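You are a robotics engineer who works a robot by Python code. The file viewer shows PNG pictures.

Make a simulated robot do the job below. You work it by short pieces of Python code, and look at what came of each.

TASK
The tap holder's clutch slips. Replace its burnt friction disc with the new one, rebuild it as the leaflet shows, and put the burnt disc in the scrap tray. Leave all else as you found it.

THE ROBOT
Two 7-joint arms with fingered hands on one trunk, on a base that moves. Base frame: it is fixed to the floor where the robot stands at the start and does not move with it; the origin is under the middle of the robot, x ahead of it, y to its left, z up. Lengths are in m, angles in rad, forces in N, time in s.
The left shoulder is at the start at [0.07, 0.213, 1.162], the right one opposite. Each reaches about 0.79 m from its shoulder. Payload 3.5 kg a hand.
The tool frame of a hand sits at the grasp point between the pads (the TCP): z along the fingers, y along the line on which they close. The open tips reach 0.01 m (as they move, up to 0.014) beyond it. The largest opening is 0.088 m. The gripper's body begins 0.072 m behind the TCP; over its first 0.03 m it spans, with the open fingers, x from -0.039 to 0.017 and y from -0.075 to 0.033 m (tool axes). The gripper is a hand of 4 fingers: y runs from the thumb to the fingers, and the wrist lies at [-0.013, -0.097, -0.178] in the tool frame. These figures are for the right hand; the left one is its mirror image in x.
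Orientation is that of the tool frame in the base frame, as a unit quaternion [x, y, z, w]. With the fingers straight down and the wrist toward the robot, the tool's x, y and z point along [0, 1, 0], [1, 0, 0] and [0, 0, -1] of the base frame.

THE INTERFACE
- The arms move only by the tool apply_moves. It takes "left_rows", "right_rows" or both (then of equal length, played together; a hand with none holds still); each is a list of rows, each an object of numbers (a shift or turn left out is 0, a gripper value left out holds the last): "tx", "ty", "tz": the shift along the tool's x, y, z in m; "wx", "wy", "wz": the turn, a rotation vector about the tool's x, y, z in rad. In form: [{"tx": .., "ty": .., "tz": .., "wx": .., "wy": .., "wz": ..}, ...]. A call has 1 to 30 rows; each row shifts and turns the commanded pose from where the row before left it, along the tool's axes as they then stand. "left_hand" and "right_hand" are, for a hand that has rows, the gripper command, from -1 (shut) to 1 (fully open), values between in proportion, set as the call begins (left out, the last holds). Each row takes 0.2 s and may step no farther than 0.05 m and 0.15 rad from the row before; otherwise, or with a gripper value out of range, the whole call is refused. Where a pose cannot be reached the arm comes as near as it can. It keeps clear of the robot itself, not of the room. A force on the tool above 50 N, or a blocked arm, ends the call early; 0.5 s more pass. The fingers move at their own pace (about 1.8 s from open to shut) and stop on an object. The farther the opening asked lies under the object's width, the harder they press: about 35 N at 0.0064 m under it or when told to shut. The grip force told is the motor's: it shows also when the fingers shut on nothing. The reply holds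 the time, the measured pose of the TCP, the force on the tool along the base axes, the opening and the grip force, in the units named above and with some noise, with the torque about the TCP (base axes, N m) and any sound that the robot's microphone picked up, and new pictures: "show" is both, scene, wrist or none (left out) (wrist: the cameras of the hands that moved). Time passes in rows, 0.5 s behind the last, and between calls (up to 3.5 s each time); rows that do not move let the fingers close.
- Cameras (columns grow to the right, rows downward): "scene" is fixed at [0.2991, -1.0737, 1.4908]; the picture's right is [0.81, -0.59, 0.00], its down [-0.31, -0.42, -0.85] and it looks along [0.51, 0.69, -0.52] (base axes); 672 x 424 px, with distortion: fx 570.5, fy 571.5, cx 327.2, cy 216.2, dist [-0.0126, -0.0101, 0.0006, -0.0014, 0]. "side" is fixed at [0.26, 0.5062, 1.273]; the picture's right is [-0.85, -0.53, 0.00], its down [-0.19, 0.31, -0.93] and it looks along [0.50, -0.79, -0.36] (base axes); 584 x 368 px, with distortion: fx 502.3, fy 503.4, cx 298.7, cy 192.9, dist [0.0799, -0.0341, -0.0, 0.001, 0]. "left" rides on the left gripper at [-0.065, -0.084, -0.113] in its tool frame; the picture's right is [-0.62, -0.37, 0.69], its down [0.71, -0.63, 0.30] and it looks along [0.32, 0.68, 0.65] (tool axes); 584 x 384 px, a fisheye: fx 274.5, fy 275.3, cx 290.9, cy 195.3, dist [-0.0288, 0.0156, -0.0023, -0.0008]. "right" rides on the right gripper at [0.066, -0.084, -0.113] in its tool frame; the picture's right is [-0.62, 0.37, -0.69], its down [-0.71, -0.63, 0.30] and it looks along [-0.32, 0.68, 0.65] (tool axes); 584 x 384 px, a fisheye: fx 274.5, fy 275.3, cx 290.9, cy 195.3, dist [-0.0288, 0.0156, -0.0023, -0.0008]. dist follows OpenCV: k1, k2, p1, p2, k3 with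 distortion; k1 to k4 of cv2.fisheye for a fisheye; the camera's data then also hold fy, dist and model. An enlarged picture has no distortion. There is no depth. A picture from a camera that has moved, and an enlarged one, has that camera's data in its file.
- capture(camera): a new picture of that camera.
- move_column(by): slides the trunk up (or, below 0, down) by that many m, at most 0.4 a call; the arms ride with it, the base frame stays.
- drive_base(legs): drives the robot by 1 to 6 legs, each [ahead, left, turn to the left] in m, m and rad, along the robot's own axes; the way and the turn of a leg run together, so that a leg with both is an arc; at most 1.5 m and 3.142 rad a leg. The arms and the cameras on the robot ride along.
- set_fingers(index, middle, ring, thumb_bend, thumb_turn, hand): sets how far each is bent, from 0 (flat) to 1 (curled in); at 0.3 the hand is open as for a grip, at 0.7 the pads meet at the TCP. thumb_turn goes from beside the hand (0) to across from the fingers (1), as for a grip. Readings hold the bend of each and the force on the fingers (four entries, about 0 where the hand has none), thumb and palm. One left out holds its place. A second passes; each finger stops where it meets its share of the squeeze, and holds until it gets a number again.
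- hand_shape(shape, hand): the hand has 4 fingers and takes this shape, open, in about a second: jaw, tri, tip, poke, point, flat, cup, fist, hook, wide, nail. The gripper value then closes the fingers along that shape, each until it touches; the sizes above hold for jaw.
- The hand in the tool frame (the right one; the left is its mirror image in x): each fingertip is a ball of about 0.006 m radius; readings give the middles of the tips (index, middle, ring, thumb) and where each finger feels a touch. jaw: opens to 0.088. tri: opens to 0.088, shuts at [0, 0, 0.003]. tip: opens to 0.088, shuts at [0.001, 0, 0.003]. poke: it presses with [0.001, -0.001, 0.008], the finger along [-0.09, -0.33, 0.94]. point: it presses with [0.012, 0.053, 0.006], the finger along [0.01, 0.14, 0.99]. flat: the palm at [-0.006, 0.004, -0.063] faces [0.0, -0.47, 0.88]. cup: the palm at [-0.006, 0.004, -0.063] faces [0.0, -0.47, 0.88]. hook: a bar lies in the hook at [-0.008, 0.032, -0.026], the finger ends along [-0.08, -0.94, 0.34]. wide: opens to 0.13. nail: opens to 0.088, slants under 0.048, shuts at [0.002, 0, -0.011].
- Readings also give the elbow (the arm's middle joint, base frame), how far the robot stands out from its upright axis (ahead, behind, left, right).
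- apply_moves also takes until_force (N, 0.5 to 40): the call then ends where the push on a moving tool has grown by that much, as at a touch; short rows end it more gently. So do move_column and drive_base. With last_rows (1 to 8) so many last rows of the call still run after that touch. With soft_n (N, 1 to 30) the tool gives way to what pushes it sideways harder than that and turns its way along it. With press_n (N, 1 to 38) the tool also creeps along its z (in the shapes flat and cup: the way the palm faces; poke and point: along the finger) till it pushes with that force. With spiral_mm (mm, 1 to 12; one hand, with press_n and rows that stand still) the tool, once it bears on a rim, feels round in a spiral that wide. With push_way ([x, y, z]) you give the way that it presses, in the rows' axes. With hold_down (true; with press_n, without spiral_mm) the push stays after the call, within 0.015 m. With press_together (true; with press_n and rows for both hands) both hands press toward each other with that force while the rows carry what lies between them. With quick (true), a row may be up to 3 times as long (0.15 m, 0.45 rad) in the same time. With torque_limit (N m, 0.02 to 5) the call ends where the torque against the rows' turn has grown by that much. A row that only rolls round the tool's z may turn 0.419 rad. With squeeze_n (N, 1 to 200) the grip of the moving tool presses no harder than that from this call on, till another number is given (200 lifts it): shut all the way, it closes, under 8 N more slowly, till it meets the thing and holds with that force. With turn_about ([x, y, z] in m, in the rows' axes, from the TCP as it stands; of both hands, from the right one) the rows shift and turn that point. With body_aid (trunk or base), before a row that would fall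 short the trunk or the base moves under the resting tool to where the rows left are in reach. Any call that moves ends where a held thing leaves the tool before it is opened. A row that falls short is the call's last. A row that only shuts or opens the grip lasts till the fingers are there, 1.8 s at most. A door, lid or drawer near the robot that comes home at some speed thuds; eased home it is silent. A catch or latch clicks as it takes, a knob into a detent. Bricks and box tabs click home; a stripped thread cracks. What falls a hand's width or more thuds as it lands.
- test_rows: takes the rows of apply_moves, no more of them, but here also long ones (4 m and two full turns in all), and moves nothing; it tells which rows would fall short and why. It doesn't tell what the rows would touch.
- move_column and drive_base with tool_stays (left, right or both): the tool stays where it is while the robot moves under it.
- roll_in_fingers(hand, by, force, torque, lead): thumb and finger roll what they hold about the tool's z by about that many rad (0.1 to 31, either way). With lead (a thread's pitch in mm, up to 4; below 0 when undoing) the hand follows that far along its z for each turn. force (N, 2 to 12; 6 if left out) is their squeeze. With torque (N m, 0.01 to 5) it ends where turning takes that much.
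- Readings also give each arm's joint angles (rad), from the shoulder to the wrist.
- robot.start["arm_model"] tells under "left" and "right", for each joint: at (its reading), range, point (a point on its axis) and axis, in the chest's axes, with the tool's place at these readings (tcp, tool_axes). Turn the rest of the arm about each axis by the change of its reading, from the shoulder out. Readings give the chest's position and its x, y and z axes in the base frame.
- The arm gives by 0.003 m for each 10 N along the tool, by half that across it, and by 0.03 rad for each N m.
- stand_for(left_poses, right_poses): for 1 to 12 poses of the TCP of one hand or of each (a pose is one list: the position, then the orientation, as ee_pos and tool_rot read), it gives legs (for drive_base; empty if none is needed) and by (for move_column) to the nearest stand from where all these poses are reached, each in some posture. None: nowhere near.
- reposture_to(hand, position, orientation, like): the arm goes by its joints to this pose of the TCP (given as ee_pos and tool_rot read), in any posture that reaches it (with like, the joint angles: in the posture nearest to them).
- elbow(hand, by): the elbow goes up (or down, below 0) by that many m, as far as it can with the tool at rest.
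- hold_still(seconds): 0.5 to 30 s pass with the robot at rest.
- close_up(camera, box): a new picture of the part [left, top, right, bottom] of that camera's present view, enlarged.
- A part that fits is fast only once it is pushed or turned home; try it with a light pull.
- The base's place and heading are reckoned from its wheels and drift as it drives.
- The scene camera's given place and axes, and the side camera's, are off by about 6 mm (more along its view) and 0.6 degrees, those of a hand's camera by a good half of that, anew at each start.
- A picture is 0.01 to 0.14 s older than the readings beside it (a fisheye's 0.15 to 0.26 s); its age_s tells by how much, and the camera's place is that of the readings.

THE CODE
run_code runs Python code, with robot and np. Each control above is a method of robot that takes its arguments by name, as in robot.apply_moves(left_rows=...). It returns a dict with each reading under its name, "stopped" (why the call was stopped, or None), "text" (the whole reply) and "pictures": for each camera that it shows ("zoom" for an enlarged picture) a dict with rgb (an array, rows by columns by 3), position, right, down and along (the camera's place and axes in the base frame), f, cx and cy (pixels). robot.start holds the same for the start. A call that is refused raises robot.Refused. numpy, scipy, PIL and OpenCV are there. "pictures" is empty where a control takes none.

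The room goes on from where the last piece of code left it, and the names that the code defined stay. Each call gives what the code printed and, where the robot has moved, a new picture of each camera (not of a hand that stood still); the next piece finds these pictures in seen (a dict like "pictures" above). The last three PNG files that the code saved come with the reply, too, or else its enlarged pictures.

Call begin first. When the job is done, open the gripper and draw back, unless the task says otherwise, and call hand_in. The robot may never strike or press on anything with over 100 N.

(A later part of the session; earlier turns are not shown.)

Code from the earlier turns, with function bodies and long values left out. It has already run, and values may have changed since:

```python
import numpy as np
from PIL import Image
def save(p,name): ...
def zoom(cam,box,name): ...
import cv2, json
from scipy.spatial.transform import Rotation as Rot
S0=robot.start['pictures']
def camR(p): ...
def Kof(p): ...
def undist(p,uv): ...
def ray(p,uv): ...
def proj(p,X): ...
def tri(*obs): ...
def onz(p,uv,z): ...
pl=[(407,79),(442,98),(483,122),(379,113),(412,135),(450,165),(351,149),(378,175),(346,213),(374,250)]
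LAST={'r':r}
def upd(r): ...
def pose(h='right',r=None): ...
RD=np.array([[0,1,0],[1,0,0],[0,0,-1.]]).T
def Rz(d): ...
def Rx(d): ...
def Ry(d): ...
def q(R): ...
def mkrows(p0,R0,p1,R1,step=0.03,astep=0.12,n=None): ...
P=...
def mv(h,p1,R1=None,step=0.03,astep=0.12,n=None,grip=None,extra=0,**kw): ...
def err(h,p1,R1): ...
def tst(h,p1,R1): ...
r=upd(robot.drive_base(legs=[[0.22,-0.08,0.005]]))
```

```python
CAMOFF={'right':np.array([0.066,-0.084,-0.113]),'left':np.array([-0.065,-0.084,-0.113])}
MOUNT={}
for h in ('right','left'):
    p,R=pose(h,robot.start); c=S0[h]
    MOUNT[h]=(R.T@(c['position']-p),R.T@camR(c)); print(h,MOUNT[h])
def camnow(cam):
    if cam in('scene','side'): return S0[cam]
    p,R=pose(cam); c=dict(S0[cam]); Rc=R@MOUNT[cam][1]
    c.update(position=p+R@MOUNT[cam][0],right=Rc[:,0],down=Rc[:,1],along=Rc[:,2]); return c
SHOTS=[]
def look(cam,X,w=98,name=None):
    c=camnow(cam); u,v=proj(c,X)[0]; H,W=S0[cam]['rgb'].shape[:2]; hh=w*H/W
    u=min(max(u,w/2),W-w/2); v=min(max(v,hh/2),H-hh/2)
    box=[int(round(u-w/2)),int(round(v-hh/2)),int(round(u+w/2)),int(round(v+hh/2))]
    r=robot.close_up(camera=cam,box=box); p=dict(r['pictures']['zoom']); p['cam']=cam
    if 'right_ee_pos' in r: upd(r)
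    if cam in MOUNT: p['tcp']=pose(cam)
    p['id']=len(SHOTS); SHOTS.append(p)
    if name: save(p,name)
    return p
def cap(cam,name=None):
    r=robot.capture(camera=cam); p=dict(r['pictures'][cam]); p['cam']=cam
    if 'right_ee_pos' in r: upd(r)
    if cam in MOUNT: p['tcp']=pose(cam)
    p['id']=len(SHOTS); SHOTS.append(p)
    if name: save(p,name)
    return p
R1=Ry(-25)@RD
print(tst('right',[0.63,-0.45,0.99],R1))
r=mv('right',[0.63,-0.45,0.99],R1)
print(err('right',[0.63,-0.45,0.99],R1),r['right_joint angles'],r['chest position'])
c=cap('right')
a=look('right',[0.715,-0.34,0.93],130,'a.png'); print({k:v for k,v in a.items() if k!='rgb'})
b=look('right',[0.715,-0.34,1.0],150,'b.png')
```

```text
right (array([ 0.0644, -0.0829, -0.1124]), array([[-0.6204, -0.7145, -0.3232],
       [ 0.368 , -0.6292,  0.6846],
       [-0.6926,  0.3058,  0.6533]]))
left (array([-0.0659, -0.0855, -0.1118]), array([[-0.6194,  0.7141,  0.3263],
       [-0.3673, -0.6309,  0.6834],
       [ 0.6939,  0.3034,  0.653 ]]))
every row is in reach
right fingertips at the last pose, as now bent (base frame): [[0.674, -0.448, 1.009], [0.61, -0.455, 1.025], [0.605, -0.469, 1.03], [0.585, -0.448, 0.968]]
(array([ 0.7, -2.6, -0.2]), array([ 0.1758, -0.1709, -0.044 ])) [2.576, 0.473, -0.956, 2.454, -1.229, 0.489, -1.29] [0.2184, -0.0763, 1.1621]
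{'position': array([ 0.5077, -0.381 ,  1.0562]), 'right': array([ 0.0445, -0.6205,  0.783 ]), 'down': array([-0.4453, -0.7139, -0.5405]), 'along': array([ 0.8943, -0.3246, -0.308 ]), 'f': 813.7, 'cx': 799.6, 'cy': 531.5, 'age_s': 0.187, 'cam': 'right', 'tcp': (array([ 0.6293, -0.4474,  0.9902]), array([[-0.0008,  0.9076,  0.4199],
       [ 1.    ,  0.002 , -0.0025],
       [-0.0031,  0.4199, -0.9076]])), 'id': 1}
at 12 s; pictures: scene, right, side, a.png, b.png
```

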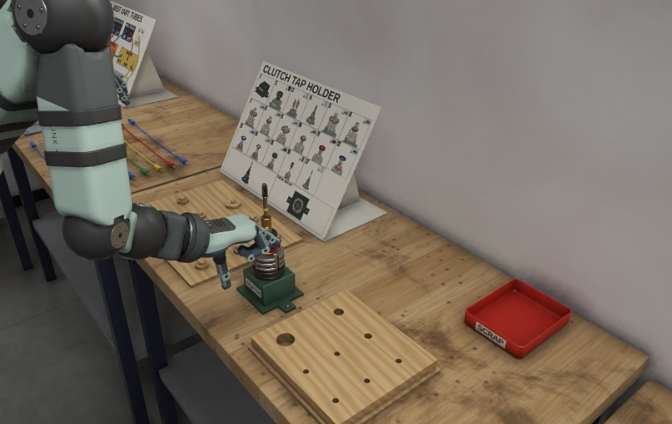

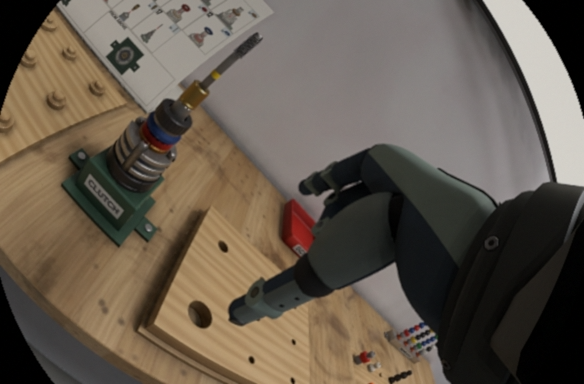

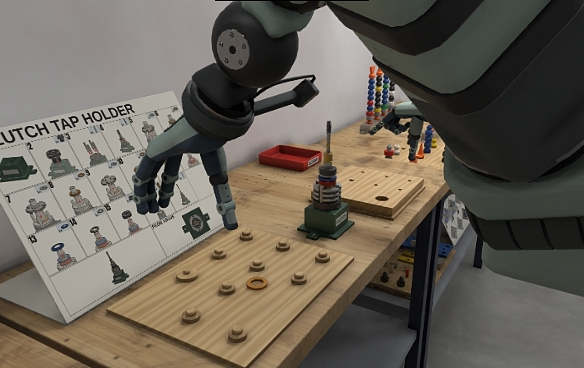

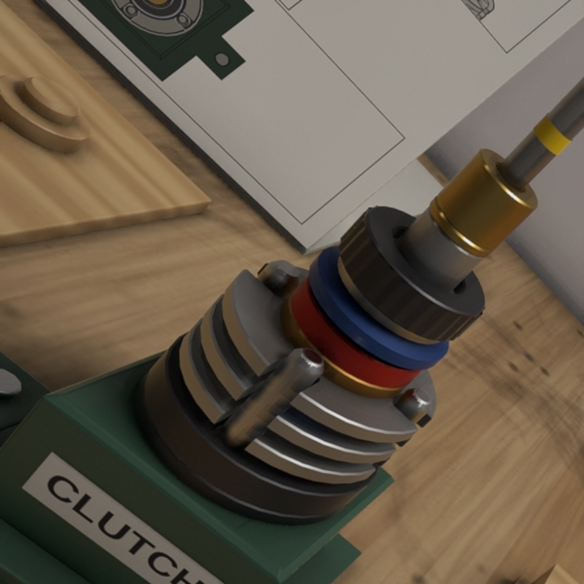

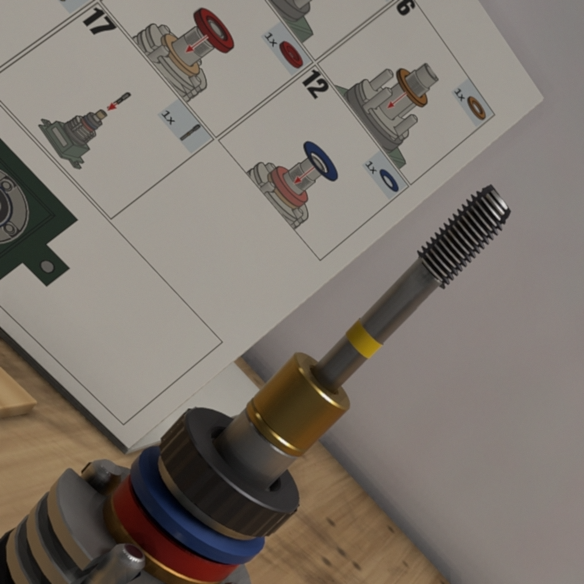

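```python
def mount_of(s):
    p,R=s['tcp']; return R.T@(s['position']-p), np.degrees(Rot.from_matrix(MOUNT[s['cam']][1].T@R.T@camR(s)).as_rotvec())
for s in SHOTS: print(mount_of(s))
def go(h,p1,R1=None,tol=0.4,it=3,**kw):
    R1=pose(h)[1] if R1 is None else R1
    r=mv(h,p1,R1,**kw)
    for i in range(it):
        e,a=err(h,p1,R1)
        if r['stopped'] or (np.abs(e).max()<tol and np.abs(a).max()<0.25): break
        if np.linalg.norm(e)>8: print('FAR',e,a); break
        r=mv(h,p1,R1,n=1,extra=1)
    return r
HC=np.array([0.715,-0.34,0.90])
CAL=[]
def survey(p,R):
    t=tst('right',p,R)
    if 'every row' not in t: print('skip',p,t); return
    r=mv('right',p,R,extra=2); print(err('right',p,R),r['chest position'],r['right_joint angles'])
    s=look('right',HC,230); s2=look('right',HC+[0,0,0.035],110); CAL.append((s['id'],s2['id'])); print(s['id'],mount_of(s))
survey([0.63,-0.45,0.99],Ry(-25)@RD)
survey([0.66,-0.45,1.02],RD)
survey([0.72,-0.46,1.02],Rz(40)@RD)
survey([0.78,-0.44,1.04],Rz(65)@RD)
survey([0.74,-0.40,1.12],Rz(20)@Ry(15)@RD)
survey([0.70,-0.38,1.12],Rz(-25)@RD)
from PIL import ImageDraw
def sheet(ids,name,cols=3,sz=380):
    ims=[Image.fromarray(SHOTS[i]['rgb'] if isinstance(i,(int,np.integer)) else i) for i in ids]
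    ims=[im.resize((sz,int(sz*im.size[1]/im.size[0]))) if sz else im for im in ims]
    W=max(im.size[0] for im in ims);H=max(im.size[1] for im in ims)
    o=Image.new('RGB',(W*min(cols,len(ims)),H*((len(ims)+cols-1)//cols)))
    for k,im in enumerate(ims): o.paste(im,(W*(k%cols),H*(k//cols)))
    o.save(name)
sheet([c[0] for c in CAL],'a.png')
```

```text
(array([ 0.0663, -0.0825, -0.1111]), array([-0.1953, -0.1233,  0.1438]))
(array([ 0.0663, -0.0825, -0.1111]), array([-0.1953, -0.1233,  0.1438]))
(array([ 0.0663, -0.0825, -0.1111]), array([-0.1953, -0.1233,  0.1438]))
(array([ 0.3,  1.8, -0.9]), array([-0.3339, -0.0127,  0.009 ])) [0.2199, -0.0772, 1.1619] [2.578, 0.48, -0.965, 2.443, -1.232, 0.475, -1.283]
3 (array([ 0.0668, -0.0845, -0.1107]), array([-0.0147, -0.0169,  0.0193]))
(array([ 0.2, -0.2,  0.7]), array([0.2431, 0.2431, 0.    ])) [0.2202, -0.0769, 1.1619] [2.539, -0.054, -0.944, 2.15, -0.89, 0.04, -0.407]
5 (array([ 0.0644, -0.0826, -0.1129]), array([-0.0088, -0.0888, -0.0168]))
(array([-1.3, -0.1, -0.6]), array([ 0.0554, -0.1523,  0.0546])) [0.2206, -0.0771, 1.1617] [2.386, 0.278, -0.824, 1.538, -1.159, -0.38, -0.71]
7 (array([ 0.0656, -0.0844, -0.112 ]), array([-0.1428, -0.0652,  0.1139]))
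(array([-1.3,  0.7, -0.4]), array([-0.4229,  0.2112, -0.0419])) [0.2199, -0.0761, 1.163] [2.154, 0.572, -0.258, 0.843, -1.218, -0.962, -0.635]
9 (array([ 0.0667, -0.0843, -0.113 ]), array([-0.1751, -0.0213, -0.1793]))
(array([ 1.6, -1. , -0.6]), array([ 0.267 , -0.0606,  0.0769])) [0.2204, -0.0761, 1.163] [2.592, -0.007, -0.677, 1.496, -0.881, -0.698, -0.148]
11 (array([ 0.0664, -0.0841, -0.1119]), array([ 0.0052, -0.0133, -0.0731]))
(array([-0.9, -1.4,  0.7]), array([-0.0616,  0.0966, -0.0918])) [0.2218, -0.0762, 1.1622] [2.793, 0.731, 0.667, 2.011, 1.213, -0.11, -0.112]
13 (array([ 0.0653, -0.0835, -0.1105]), array([-0.1176,  0.0997,  0.0313]))
at 24 s; pictures: scene, right, side, a.png
```

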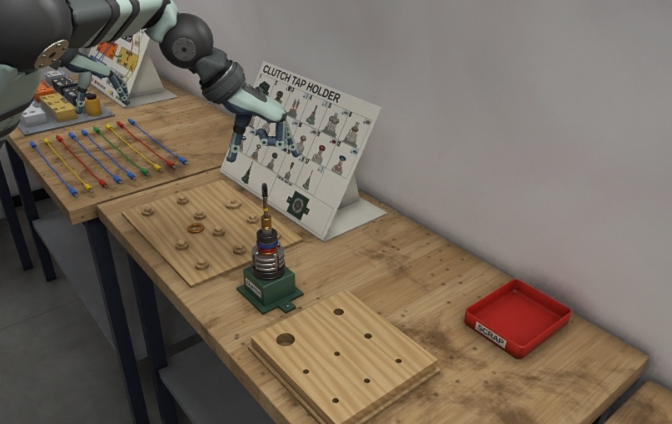

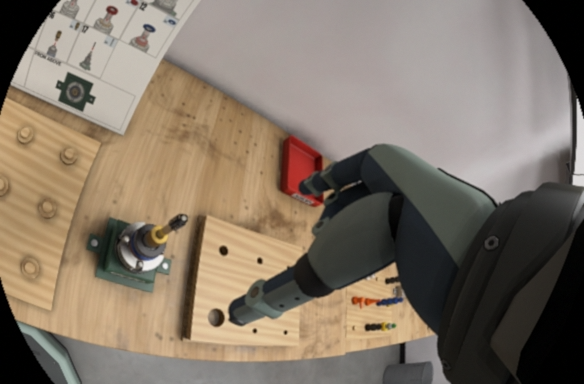

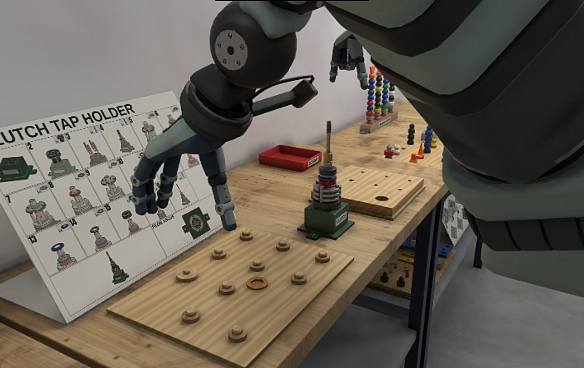

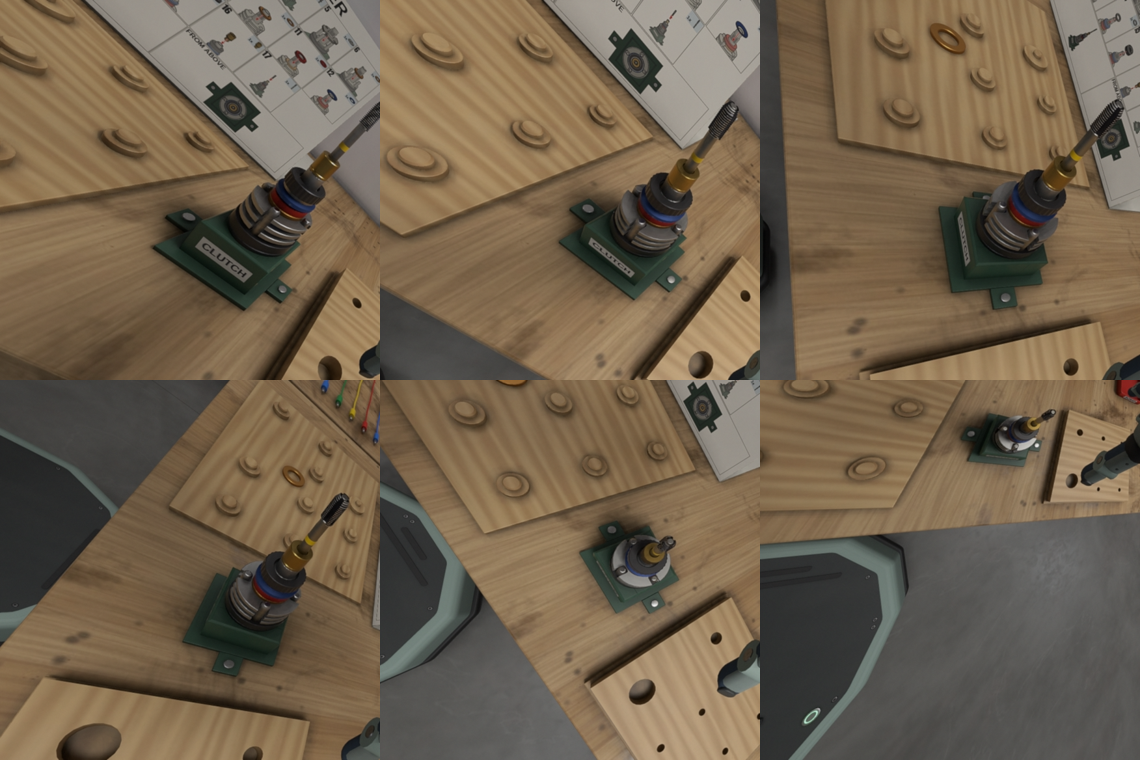

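```python
def warp(p,O,ex,ey,w,h,s):
    # plane through O, ex right, ey up ; w,h in mm; s px per mm
    xs=(np.arange(int(w*s))/s-w/2)/1000; ys=(h/2-np.arange(int(h*s))/s)/1000
    G=np.array(O)+xs[None,:,None]*np.array(ex)+ys[:,None,None]*np.array(ey)
    uv=proj(p,G.reshape(-1,3)).reshape(len(ys),len(xs),2).astype(np.float32)
    return cv2.remap(p['rgb'],uv[...,0],uv[...,1],cv2.INTER_CUBIC)
def gam(im,g): return (255*(im/255.)**g).astype(np.uint8)
def ticks(im,w,h,s,x0=0,y0=0,dx=10,grid=False):
    im=im.copy()
    for x in np.arange(np.ceil((x0-w/2)),x0+w/2,1.0):
        u=int(round((x-x0+w/2)*s)); big=abs(x/dx-round(x/dx))<1e-6; L=12 if big else (8 if x%5==0 else 4)
        cv2.line(im,(u,0),(u,L),(0,255,255),1)
        if big:
            cv2.putText(im,'%d'%x,(u+2,24),0,0.4,(0,255,255),1)
            if grid: im[::4,min(u,im.shape[1]-1)]=(0,255,255)
    for y in np.arange(np.ceil((y0-h/2)),y0+h/2,1.0):
        v=int(round((y0+h/2-y)*s)); big=abs(y/dx-round(y/dx))<1e-6; L=12 if big else (8 if y%5==0 else 4)
        cv2.line(im,(0,v),(L,v),(0,255,255),1)
        if big:
            cv2.putText(im,'%d'%y,(14,v+4),0,0.4,(0,255,255),1)
            if grid: im[min(v,im.shape[0]-1),::4]=(0,255,255)
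    return im
def sidev(p,O,w=70,h=110,s=6,g=0.7,grid=True):
    d=np.array(O)-p['position']; d[2]=0; d/=np.linalg.norm(d); ex=np.cross(d,[0,0,1])
    return ticks(gam(warp(p,O,ex,[0,0,1],w,h,s),g),w,h,s,0,O[2]*1000,grid=grid)
def topv(p,O,w=70,h=70,s=6,g=0.7,grid=True):
    # up = +x, right = -y ; labels: top = -y (mm), left = x (mm)
    return ticks(gam(warp(p,O,[0,-1,0],[1,0,0],w,h,s),g),w,h,s,-O[1]*1000,O[0]*1000,grid=grid)
sheet([topv(SHOTS[c[0]],[0.715,-0.34,0.83],150,150,2.6) for c in CAL],'a.png',sz=None)
sheet([sidev(SHOTS[c[1]],[0.715,-0.34,0.93]) for c in CAL[:3]],'b.png',sz=None)
```

```text
at 24 s; pictures: a.png, b.png
```

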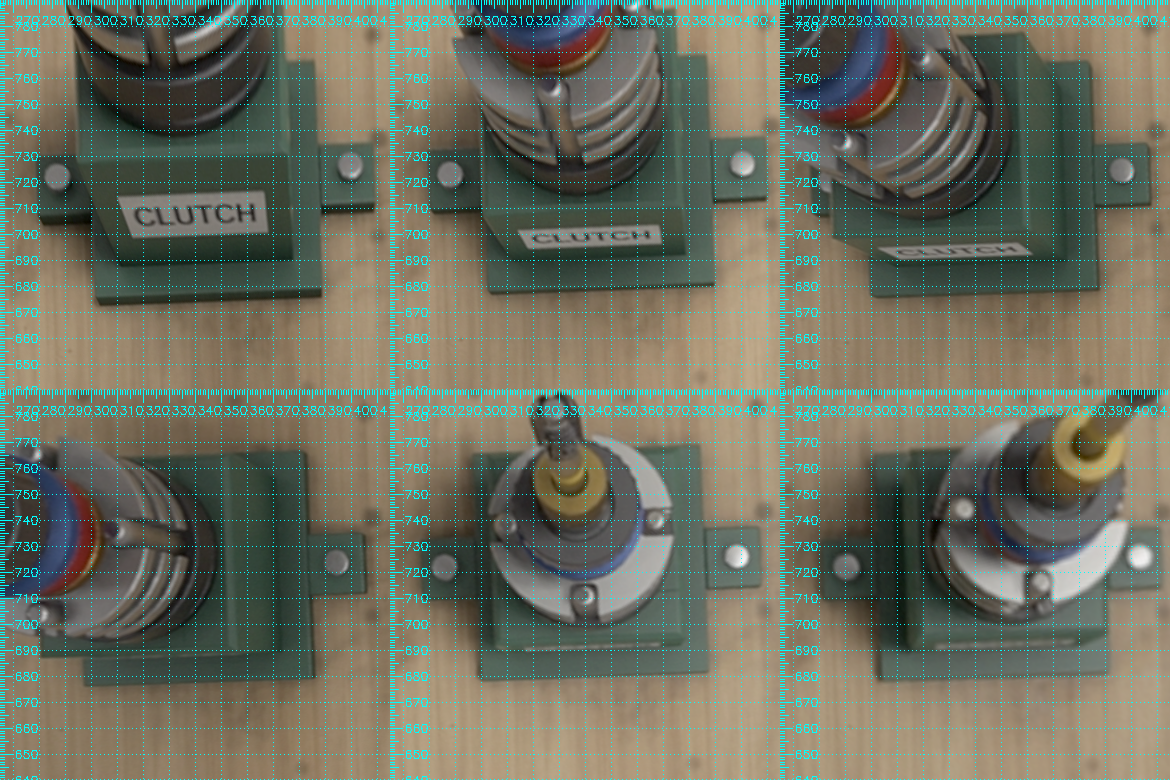

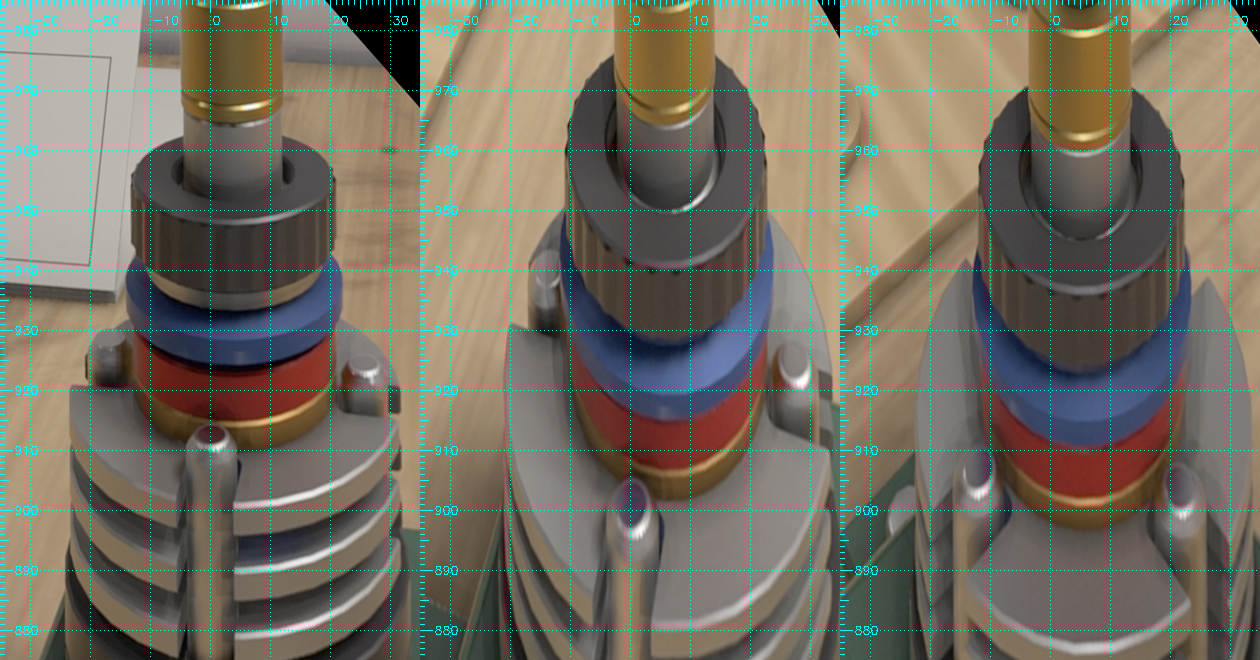

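```python
from scipy.optimize import least_squares
def tv(p,z,O=(0.73,-0.33),w=520,h=330,s=2.0):
    xs=(np.arange(int(w*s))/s-w/2)/1000; ys=(h/2-np.arange(int(h*s))/s)/1000
    G=np.array([O[0],O[1],z])+xs[None,:,None]*np.array([0,-1,0])+ys[:,None,None]*np.array([1,0,0])
    uv=proj(p,G.reshape(-1,3)).reshape(len(ys),len(xs),2).astype(np.float32)
    im=cv2.remap(p['rgb'],uv[...,0],uv[...,1],cv2.INTER_CUBIC)
    H,W=p['rgb'].shape[:2]
    ok=(uv[...,0]>2)&(uv[...,0]<W-3)&(uv[...,1]>2)&(uv[...,1]<H-3)&(((G-p['position'])@p['along'])>0.02)
    return im,uv,ok,G
def feats(ids,z=0.826,half=14,srch=12,minc=0.8,**kw):
    V=[tv(SHOTS[i],z,**kw) for i in ids]; Gs=[]
    for v in V:
        g=cv2.cvtColor(v[0],cv2.COLOR_RGB2GRAY).astype(np.float32); g=np.log(g+20); Gs.append(cv2.GaussianBlur(g,(0,0),1.2))
    tr=[];used=np.zeros(Gs[0].shape,np.uint8)
    for a in range(len(ids)):
        m=cv2.erode(V[a][2].astype(np.uint8),np.ones((2*(half+srch)+3,)*2,np.uint8),borderValue=0)*(1-used)
        pts=cv2.goodFeaturesToTrack(Gs[a],400,0.0005,16,mask=m,blockSize=11)
        if pts is None: continue
        for x,y in pts.reshape(-1,2).astype(int):
            T=Gs[a][y-half:y+half+1,x-half:x+half+1]; ob=[(ids[a],V[a][1][y,x].copy())]
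            for b in range(len(ids)):
                if b==a or not V[b][2][y-half:y+half+1,x-half:x+half+1].all(): continue
                C=cv2.matchTemplate(Gs[b][y-half-srch:y+half+srch+1,x-half-srch:x+half+srch+1],T,cv2.TM_CCOEFF_NORMED)
                j,i=np.unravel_index(C.argmax(),C.shape)
                if C[j,i]<minc or i in(0,2*srch) or j in(0,2*srch): continue
                D=C.copy(); D[max(0,j-4):j+5,max(0,i-4):i+5]=-1
                if D.max()>C[j,i]-0.06: continue
                dx=0.5*(C[j,i-1]-C[j,i+1])/(C[j,i-1]-2*C[j,i]+C[j,i+1]); dy=0.5*(C[j-1,i]-C[j+1,i])/(C[j-1,i]-2*C[j,i]+C[j+1,i])
                ob.append((ids[b],cv2.getRectSubPix(V[b][1][...,0],(1,1),(float(x+i-srch+dx),float(y+j-srch+dy)))[0,0]*np.array([1,0])+cv2.getRectSubPix(V[b][1][...,1],(1,1),(float(x+i-srch+dx),float(y+j-srch+dy)))[0,0]*np.array([0,1])))
            if len(ob)>=3: tr.append((V[a][3][y,x].copy(),ob)); cv2.circle(used,(int(x),int(y)),10,1,-1)
    return tr,V
ids=[c[0] for c in CAL]
tr,V=feats(ids); print(len(tr),[sum(any(o[0]==i for o in t[1]) for t in tr) for i in ids])
im=V[2][0].copy()
for X,ob in tr: cv2.circle(im,(int((-(X[1]+0.33)*1000+260)*2),int((165-(X[0]-0.73)*1000)*2)),len(ob)*2,(0,255,0),1)
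Image.fromarray(im).save('a.png')
```

```text
208 [112, 169, 168, 131, 176, 99]
at 24 s; pictures: a.png
```

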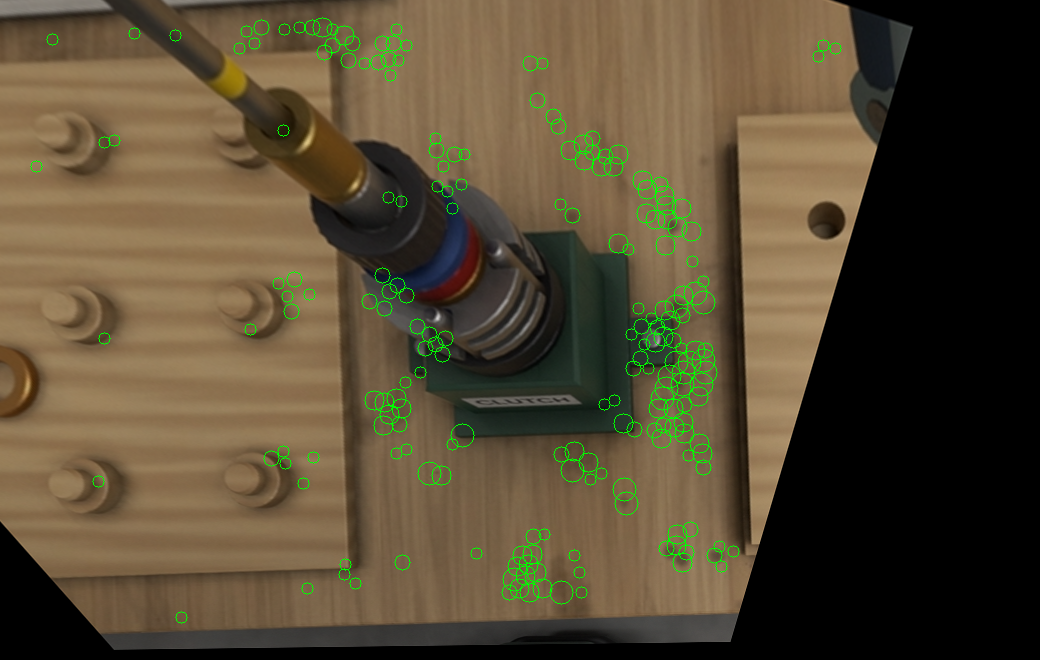

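```python
def corr(s,he,mode='cam',dv=None):
    # return corrected camera dict ; he = (t in tool axes [m], rotvec in camera axes)
    c=dict(s)
    if mode=='cam':
        Rc=camR(s); Rt=Rc@MOUNT[s['cam']][1].T; pos=s['position']+Rt@he[:3]
    else:
        p,Rt=s['tcp']; Rc=Rt@MOUNT[s['cam']][1]; pos=p+Rt@(CAMOFF[s['cam']]+he[:3])
    Rc=Rc@Rot.from_rotvec(he[3:6]).as_matrix()
    if dv is not None: pos=pos+dv[:3]; Rc=Rot.from_rotvec(dv[3:]).as_matrix()@Rc
    c.update(position=pos,right=Rc[:,0],down=Rc[:,1],along=Rc[:,2]); return c
def tableonly(tr):
    out=[]
    for X,ob in tr:
        if -0.255<X[1] and X[0]<0.86 and X[0]>0.60: continue
        if -0.412<X[1]<-0.27 and 0.67<X[0]<0.80: continue
        if X[1]<-0.43 and X[0]>0.615: continue
        out.append((X,ob))
    return out
def ba(tr,ids,mode,free=False,sp=0.001,sr=0.003):
    ob=[(k,i,uv) for k,t in enumerate(tr) for i,uv in t[1]]
    K=np.array([o[0] for o in ob]); I=np.array([ids.index(o[1]) for o in ob]); N=np.array([np.append(undist(SHOTS[o[1]],o[2])[0],1) for o in ob])
    w=np.ones(len(ob))
    def pts(x):
        cs=[corr(SHOTS[i],x[:6],mode,x[7+6*j:13+6*j] if free else None) for j,i in enumerate(ids)]
        Rs=np.array([camR(c) for c in cs]);Ps=np.array([c['position'] for c in cs])
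        d=np.einsum('nij,nj->ni',Rs[I],N); X=Ps[I]+d*((x[6]-Ps[I][:,2])/d[:,2])[:,None]
        M=np.array([np.bincount(K,X[:,a]*w)/np.maximum(np.bincount(K,w),1e-9) for a in (0,1)]).T
        return (X[:,:2]-M[K])*1000
    def f(x):
        r=[(pts(x)*w[:,None]).ravel()/0.3,x[:3]/0.004,x[3:6]/0.007]
        if free: r.append((x[7:].reshape(-1,6)/np.array([sp]*3+[sr]*3)).ravel())
        return np.concatenate(r)
    x=np.zeros(7+(6*len(ids) if free else 0)); x[6]=0.826
    for th in (3,1.5,1.0 if free else 1.5,None):
        x=least_squares(f,x,loss='soft_l1',x_scale=0.001).x
        e=np.linalg.norm(pts(x),axis=1)
        if th: w=np.where(e<th,1,1e-3)
    return x,np.median(e),np.mean(w>0.5)
trt=tableonly(tr); print(len(trt))
for mode in ('cam','tcp'):
    for free in (False,True):
        x,e,fr=ba(trt,ids,mode,free); print(mode,free,'t',x[:3]*1000,'r',np.degrees(x[3:6]),'z',x[6],'med',e,fr)
        if free: print(np.c_[x[7:].reshape(-1,6)[:,:3]*1000,np.degrees(x[7:].reshape(-1,6)[:,3:])])
```

```text
119
cam False t [-3.3888 -8.7095  0.0934] r [ 0.5678 -0.3348 -0.0085] z 0.8174946155320446 med 0.555900403948501 0.9500998003992016
cam True t [-1.9414 -2.6419  3.1808] r [-0.0854 -0.2585  0.3989] z 0.8228125722934012 med 0.12383740674222798 0.9760479041916168
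[[ 0.3159 -0.0523  1.1257  0.0263 -0.0566  0.0018]
 [-0.4525  0.6517  0.1093  0.086  -0.0045  0.0045]
 [ 0.2089  0.0722  1.1268 -0.041  -0.053   0.0607]
 [ 0.1905 -0.7356 -0.2875 -0.0426  0.1211  0.0248]
 [ 0.0316  0.0227 -1.1014 -0.0632 -0.0227 -0.1118]
 [-0.3286  0.004  -0.726  -0.0112  0.0209 -0.0018]]
tcp False t [-4.11   -5.729  -3.2372] r [ 0.3956 -0.8221 -0.0325] z 0.8205788993424695 med 0.5327374905871006 0.9760479041916168
tcp True t [-1.1473 -2.853   1.9987] r [-0.1412 -0.3263  0.3733] z 0.8234074271255576 med 0.1247720270059733 0.9760479041916168
[[ 0.3469  1.0012 -0.3346  0.0573 -0.0936  0.0268]
 [ 0.1598 -0.4593  0.8743  0.1098 -0.0137  0.066 ]
 [ 0.2111 -0.1845  0.9943  0.0079  0.0193 -0.0543]
 [ 0.0224 -0.2977  0.4912 -0.1606  0.0381  0.0676]
 [-0.2486  0.4432 -0.7646 -0.0183 -0.0075 -0.0129]
 [-0.5374 -0.2348 -1.8474 -0.0895  0.0347 -0.1089]]
at 24 s; pictures: none, as the robot has not moved
```

```python
CMD={h:pose(h) for h in ('left','right')}
def sync(h): CMD[h]=pose(h)
def cm(h,p1,R1=None,step=0.03,astep=0.12,n=None,grip=None,extra=0,quiet=False,**kw):
    p0,R0=CMD[h]; R1=R0 if R1 is None else R1; p1=np.array(p1,float)
    rows=mkrows(p0,R0,p1,R1,step,astep,n)+[{'tx':0.0}]*extra
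    while rows:
        a={h+'_rows':rows[:30]}; rows=rows[30:]
        if grip is not None: a[h+'_hand']=grip; grip=None
        r=upd(robot.apply_moves(**a,**kw))
        if r['stopped']:
            if not quiet: print('STOPPED',r['stopped'])
            sync(h); return r
    CMD[h]=(p1,R1)
    if 'short' in r['text']: print([l for l in r['text'].split('\n') if 'short' in l])
    return r
def rel(h,d,**kw): return cm(h,CMD[h][0]+np.array(d)/1000.,**kw)
P0=np.array([0.68,-0.44,1.06])
print(tst('right',P0,RD))
r=cm('right',P0,RD,extra=2)
def shift(a,b):
    ga=cv2.cvtColor(a['rgb'],cv2.COLOR_RGB2GRAY).astype(np.float32);gb=cv2.cvtColor(b['rgb'],cv2.COLOR_RGB2GRAY).astype(np.float32)
    (dx,dy),_=cv2.phaseCorrelate(ga,gb,cv2.createHanningWindow(ga.shape[::-1],cv2.CV_32F)); return np.array([dx,dy])
u,v=proj(camnow('right'),[0.724,-0.343,0.92])[0]; box=[int(u-50),int(v-33),int(u+50),int(v+33)]
ref=None
for d in [None,(0,0,50),(0,0,50),(50,0,0),(-50,0,0),(0,-60,0),(0,0,0),(0,0,2),(-60,-80,50)]:
    if d is not None:
        rel('right',d); r=cm('right',P0,RD,extra=2)
    z=robot.close_up(camera='right',box=box)['pictures']['zoom']; ref=ref or z
    print(d,err('right',P0,RD)[0],(z['position']-ref['position'])*1000,'img mm',shift(ref,z)/z['f']*280,r['right_joint angles'],r['chest position'])
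```

```text
every row is in reach
right fingertips at the last pose, as now bent (base frame): [[0.727, -0.441, 1.057], [0.676, -0.448, 1.1], [0.673, -0.462, 1.106], [0.629, -0.441, 1.059]]
None [-0.2  0.1  0.5] [0. 0. 0.] img mm [0. 0.] [2.806, 1.255, 0.663, 2.037, 1.194, -0.005, -0.864] [0.2206, -0.0744, 1.1614]
(0, 0, 50) [1.3 1.1 1.7] [-0.1 -1.3 -2. ] img mm [ 1.1901 -1.4642] [2.777, 1.271, 0.703, 2.04, 1.215, 0.005, -0.866] [0.2203, -0.0749, 1.161]
(0, 0, 50) [1.8 1.8 0.3] [ 0.6 -1.   1. ] img mm [-0.6414 -0.9693] [2.787, 1.264, 0.689, 2.033, 1.206, -0.002, -0.869] [0.2203, -0.0749, 1.161]
(50, 0, 0) [ 1.2 -0.5  0.2] [ 1.3 -0.9 -0.6] img mm [0.1939 0.9756] [2.805, 1.255, 0.667, 2.037, 1.197, -0.005, -0.862] [0.2214, -0.0774, 1.1603]
(-50, 0, 0) [ 2.1  0.8 -0.1] [-0.1 -2.1  2.4] img mm [ 0.6427 -1.5433] [2.679, 1.297, 0.843, 2.028, 1.272, 0.014, -0.88] [0.2195, -0.0774, 1.1604]
(0, -60, 0) [ 0.7 -0.4  0.2] [-0.4 -0.3 -0.2] img mm [2.138  0.9465] [2.69, 1.29, 0.826, 2.033, 1.262, 0.014, -0.871] [0.2192, -0.0779, 1.1604]
(0, 0, 0) [1.8 0.  0.7] [-0.2  0.   0. ] img mm [1.6405 0.5773] [2.69, 1.292, 0.826, 2.033, 1.262, 0.014, -0.873] [0.2194, -0.0773, 1.1604]
(0, 0, 2) [ 0.7  0.8 -0.7] [ 0.6 -0.3  0.2] img mm [0.4006 0.219 ] [2.69, 1.292, 0.826, 2.03, 1.262, 0.014, -0.876] [0.2194, -0.0774, 1.1604]
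['right hand out of reach, approached as far as the arm can: row 3 (row 3: joint 1, 5 at its end (1 is at the shoulder); short by 0.017 m and 0.0 rad)']
(-60, -80, 50) [-22.7 -29.7  20.6] [ 23.7  29.4 -20.7] img mm [13.0585 39.0917] [2.59, 1.157, 0.77, 2.03, 1.101, 0.063, -0.768] [0.2195, -0.0775, 1.1623]
at 41 s; pictures: scene, right, side, 086_zoom.png, 089_zoom.png, 092_zoom.png
```

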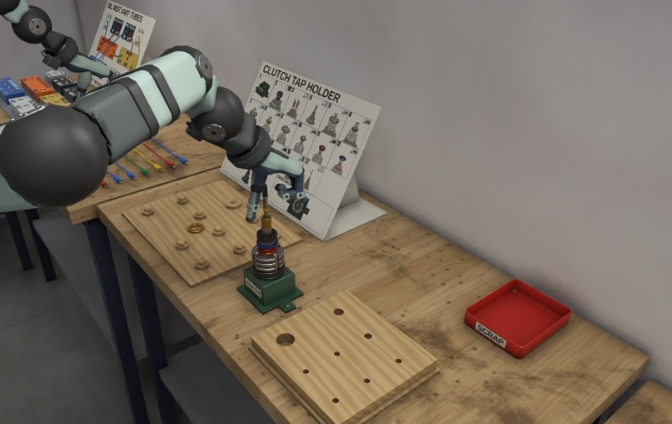

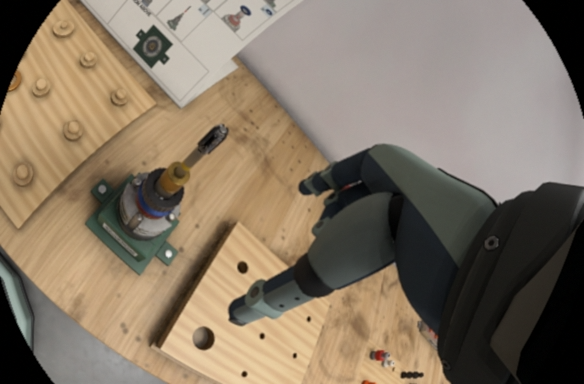

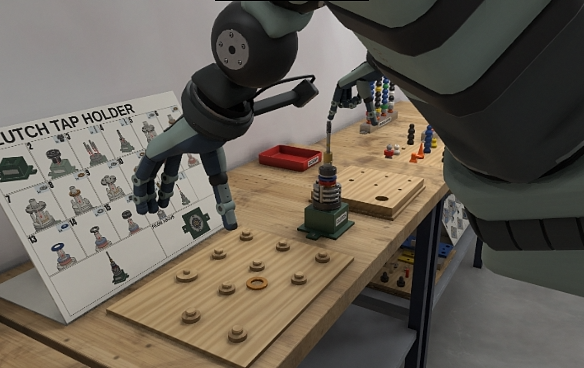

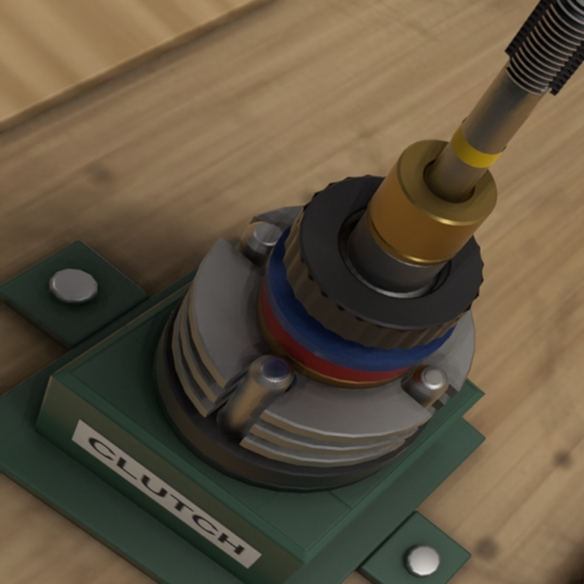

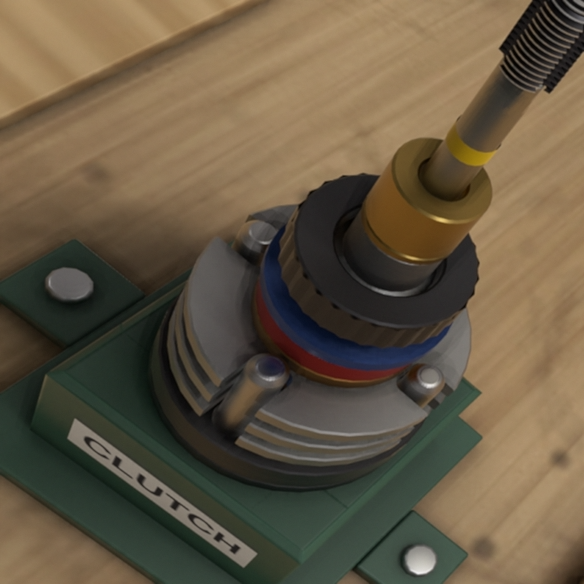

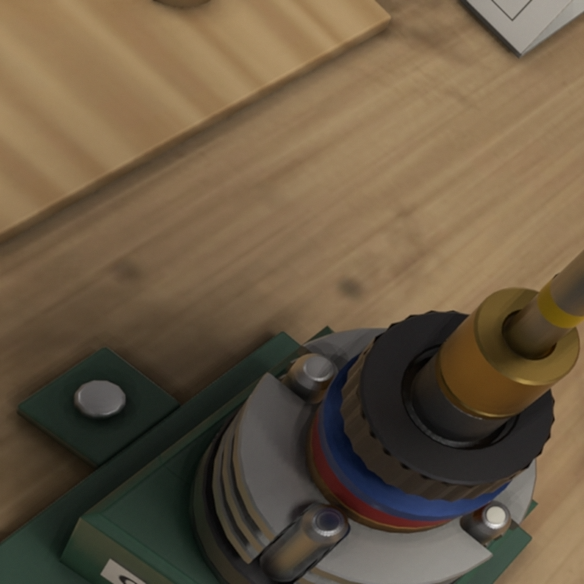

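```python
class Halt(Exception): pass
def cm(h,p1,R1=None,step=0.03,astep=0.12,n=None,grip=None,extra=0,quiet=False,check=True,**kw):
    p0,R0=CMD[h]; R1=R0 if R1 is None else R1; p1=np.array(p1,float)
    rows=mkrows(p0,R0,p1,R1,step,astep,n)+[{'tx':0.0}]*extra
    big=np.linalg.norm(p1-p0)>0.015 or np.linalg.norm(Rot.from_matrix(R0.T@R1).as_rotvec())>0.08
    if check and big:
        t=robot.test_rows(**{h+'_rows':rows if len(rows)<=30 else mkrows(p0,R0,p1,R1,n=30)})['text']
        if 'every row is in reach' not in t: raise Halt(t)
    while rows:
        a={h+'_rows':rows[:30]}; rows=rows[30:]
        if grip is not None: a[h+'_hand']=grip; grip=None
        r=upd(robot.apply_moves(**a,**kw))
        if r['stopped']:
            sync(h)
            if not quiet: raise Halt('STOPPED '+str(r['stopped']))
            return r
        if 'short' in r['text']:
            sync(h); raise Halt(str([l for l in r['text'].split('\n') if 'short' in l]))
    CMD[h]=(p1,R1)
    e=np.linalg.norm(pose(h)[0]-p1)
    if e>0.004: print('note: off by',err(h,p1,R1)); 
    if any(k in kw for k in('soft_n','press_n')) or e>0.004: sync(h)
    return r
sync('right')
Pv=np.array([0.68,-0.50,1.06])
cm('right',Pv,RD)
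d=Pv+[0,0,0.03]-S0['scene']['position']; d/=np.linalg.norm(d)
yv=np.cross(d,[0,0,1]); yv/=np.linalg.norm(yv); Rv=np.array([d,yv,np.cross(d,yv)]).T; print(Rv)
print(tst('right',Pv,Rv))
```

```text
[[ 0.478   0.8331 -0.2782]
 [ 0.72   -0.5531 -0.4191]
 [-0.503   0.     -0.8643]]
every row is in reach
right fingertips at the last pose, as now bent (base frame): [[0.718, -0.528, 1.058], [0.684, -0.487, 1.098], [0.676, -0.493, 1.11], [0.637, -0.473, 1.059]]
at 43 s; pictures: scene, right, side
```

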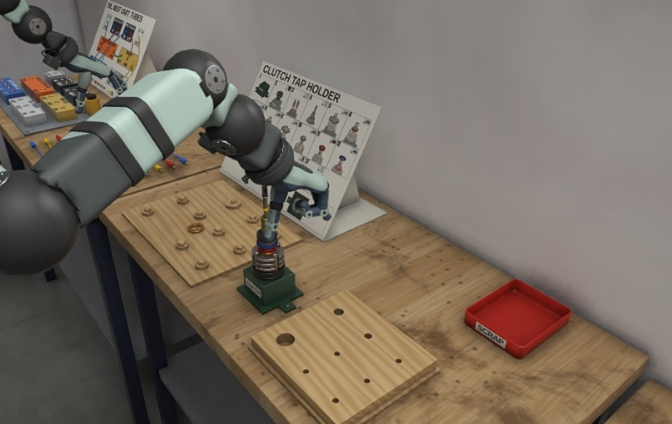

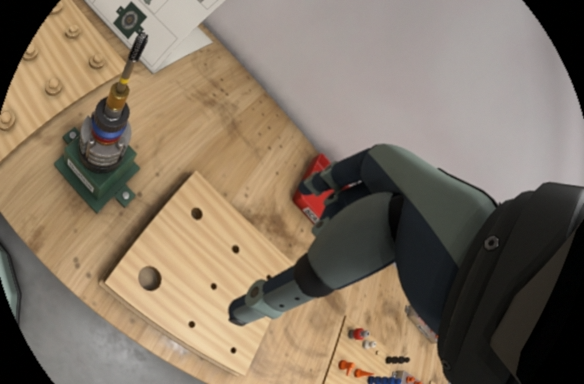

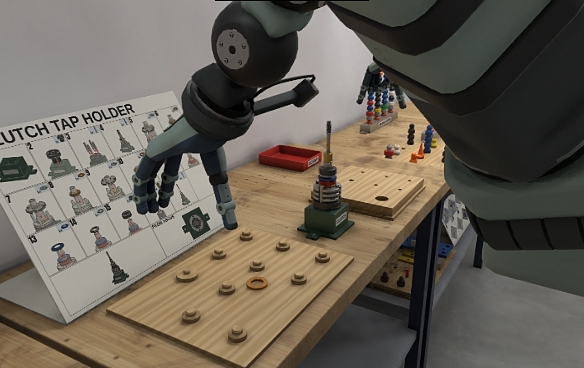

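```python
Pv=np.array([0.70,-0.52,1.06])
cm('right',Pv,Rv,extra=1)
def gv(gap): return gap/0.088*2-1
def grip(h,val,n=3,**kw):
    return upd(robot.apply_moves(**{h+'_rows':[{'tx':0.0}]*n,h+'_hand':float(val)},**kw))
def toolv(s,w=110,hh=100,sc=4,zc=-0.035,h='right'):
    p,R=pose(h); return ticks(gam(warp(s,p+R[:,2]*zc,R[:,1],-R[:,2],w,hh,sc),0.7),w,hh,sc,0,-zc*1000,grid=True)
ims=[];wi=[]
for sh in('nail','tip','tri'):
    upd(robot.hand_shape(shape=sh,hand='right'))
    for gap in (0.044,0.034,0.008):
        r=grip('right',gv(gap)); print(sh,gap,r['right_finger_gap'],r['right_fingertips'],r['right_bend'])
        if gap<0.04:
            s=look('scene',Pv-Rv[:,2]*0.035,140); ims.append(toolv(s))
        if gap==0.034:
            w=look('right',Pv,130); wi.append(w['rgb'])
sheet(ims[0::2]+ims[1::2],'a.png',sz=None); sheet(wi,'b.png',sz=440)
```

```text
nail 0.044 0.044 [[0.001, 0.0279, -0.0103], [-0.0067, -0.0025, -0.04], [-0.0213, -0.0062, -0.0461], [0.0002, -0.0284, -0.0109]] [0.57, 0.93, 0.95, 0.38, 1.0]
nail 0.034 0.0315 [[0.0007, 0.0207, -0.0112], [-0.0079, -0.0028, -0.0402], [-0.0211, -0.0058, -0.0474], [0.0011, -0.0227, -0.0119]] [0.67, 0.93, 0.95, 0.45, 1.0]
nail 0.008 0.0071 [[0.0031, 0.0101, -0.0111], [-0.0074, -0.0026, -0.0394], [-0.0204, -0.0064, -0.0454], [0.0028, -0.0096, -0.0109]] [0.74, 0.93, 0.95, 0.5, 1.0]
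tip 0.044 0.0441 [[0.0002, 0.0281, 0.0038], [-0.0074, -0.0026, -0.0394], [-0.0204, -0.0064, -0.0454], [0.0004, -0.0279, 0.0024]] [0.49, 0.93, 0.95, 0.5, 1.0]
tip 0.034 0.0329 [[-0.0007, 0.0225, 0.0033], [-0.0074, -0.0026, -0.0394], [-0.0204, -0.0064, -0.0454], [-0.0002, -0.0234, 0.0017]] [0.54, 0.93, 0.95, 0.55, 1.0]
tip 0.008 0.0091 [[0.0008, 0.0102, 0.002], [-0.0074, -0.0026, -0.0394], [-0.0204, -0.0064, -0.0454], [-0.0001, -0.0117, 0.0024]] [0.66, 0.93, 0.95, 0.66, 1.0]
tri 0.044 0.0446 [[0.0068, 0.0283, 0.0034], [-0.0074, 0.0272, 0.0024], [-0.0204, -0.0064, -0.0454], [0.0005, -0.0287, 0.0033]] [0.5, 0.5, 0.95, 0.5, 1.0]
tri 0.034 0.0322 [[0.007, 0.0215, 0.0029], [-0.0067, 0.0231, 0.0031], [-0.0204, -0.0064, -0.0454], [0.0005, -0.0225, 0.0034]] [0.55, 0.55, 0.95, 0.55, 1.0]
tri 0.008 0.0082 [[0.0086, 0.0102, 0.0038], [-0.0069, 0.0099, 0.0031], [-0.0204, -0.0064, -0.0454], [-0.0005, -0.011, 0.0022]] [0.65, 0.66, 0.95, 0.66, 1.0]
at 62 s; pictures: scene, right, side, a.png, b.png
```

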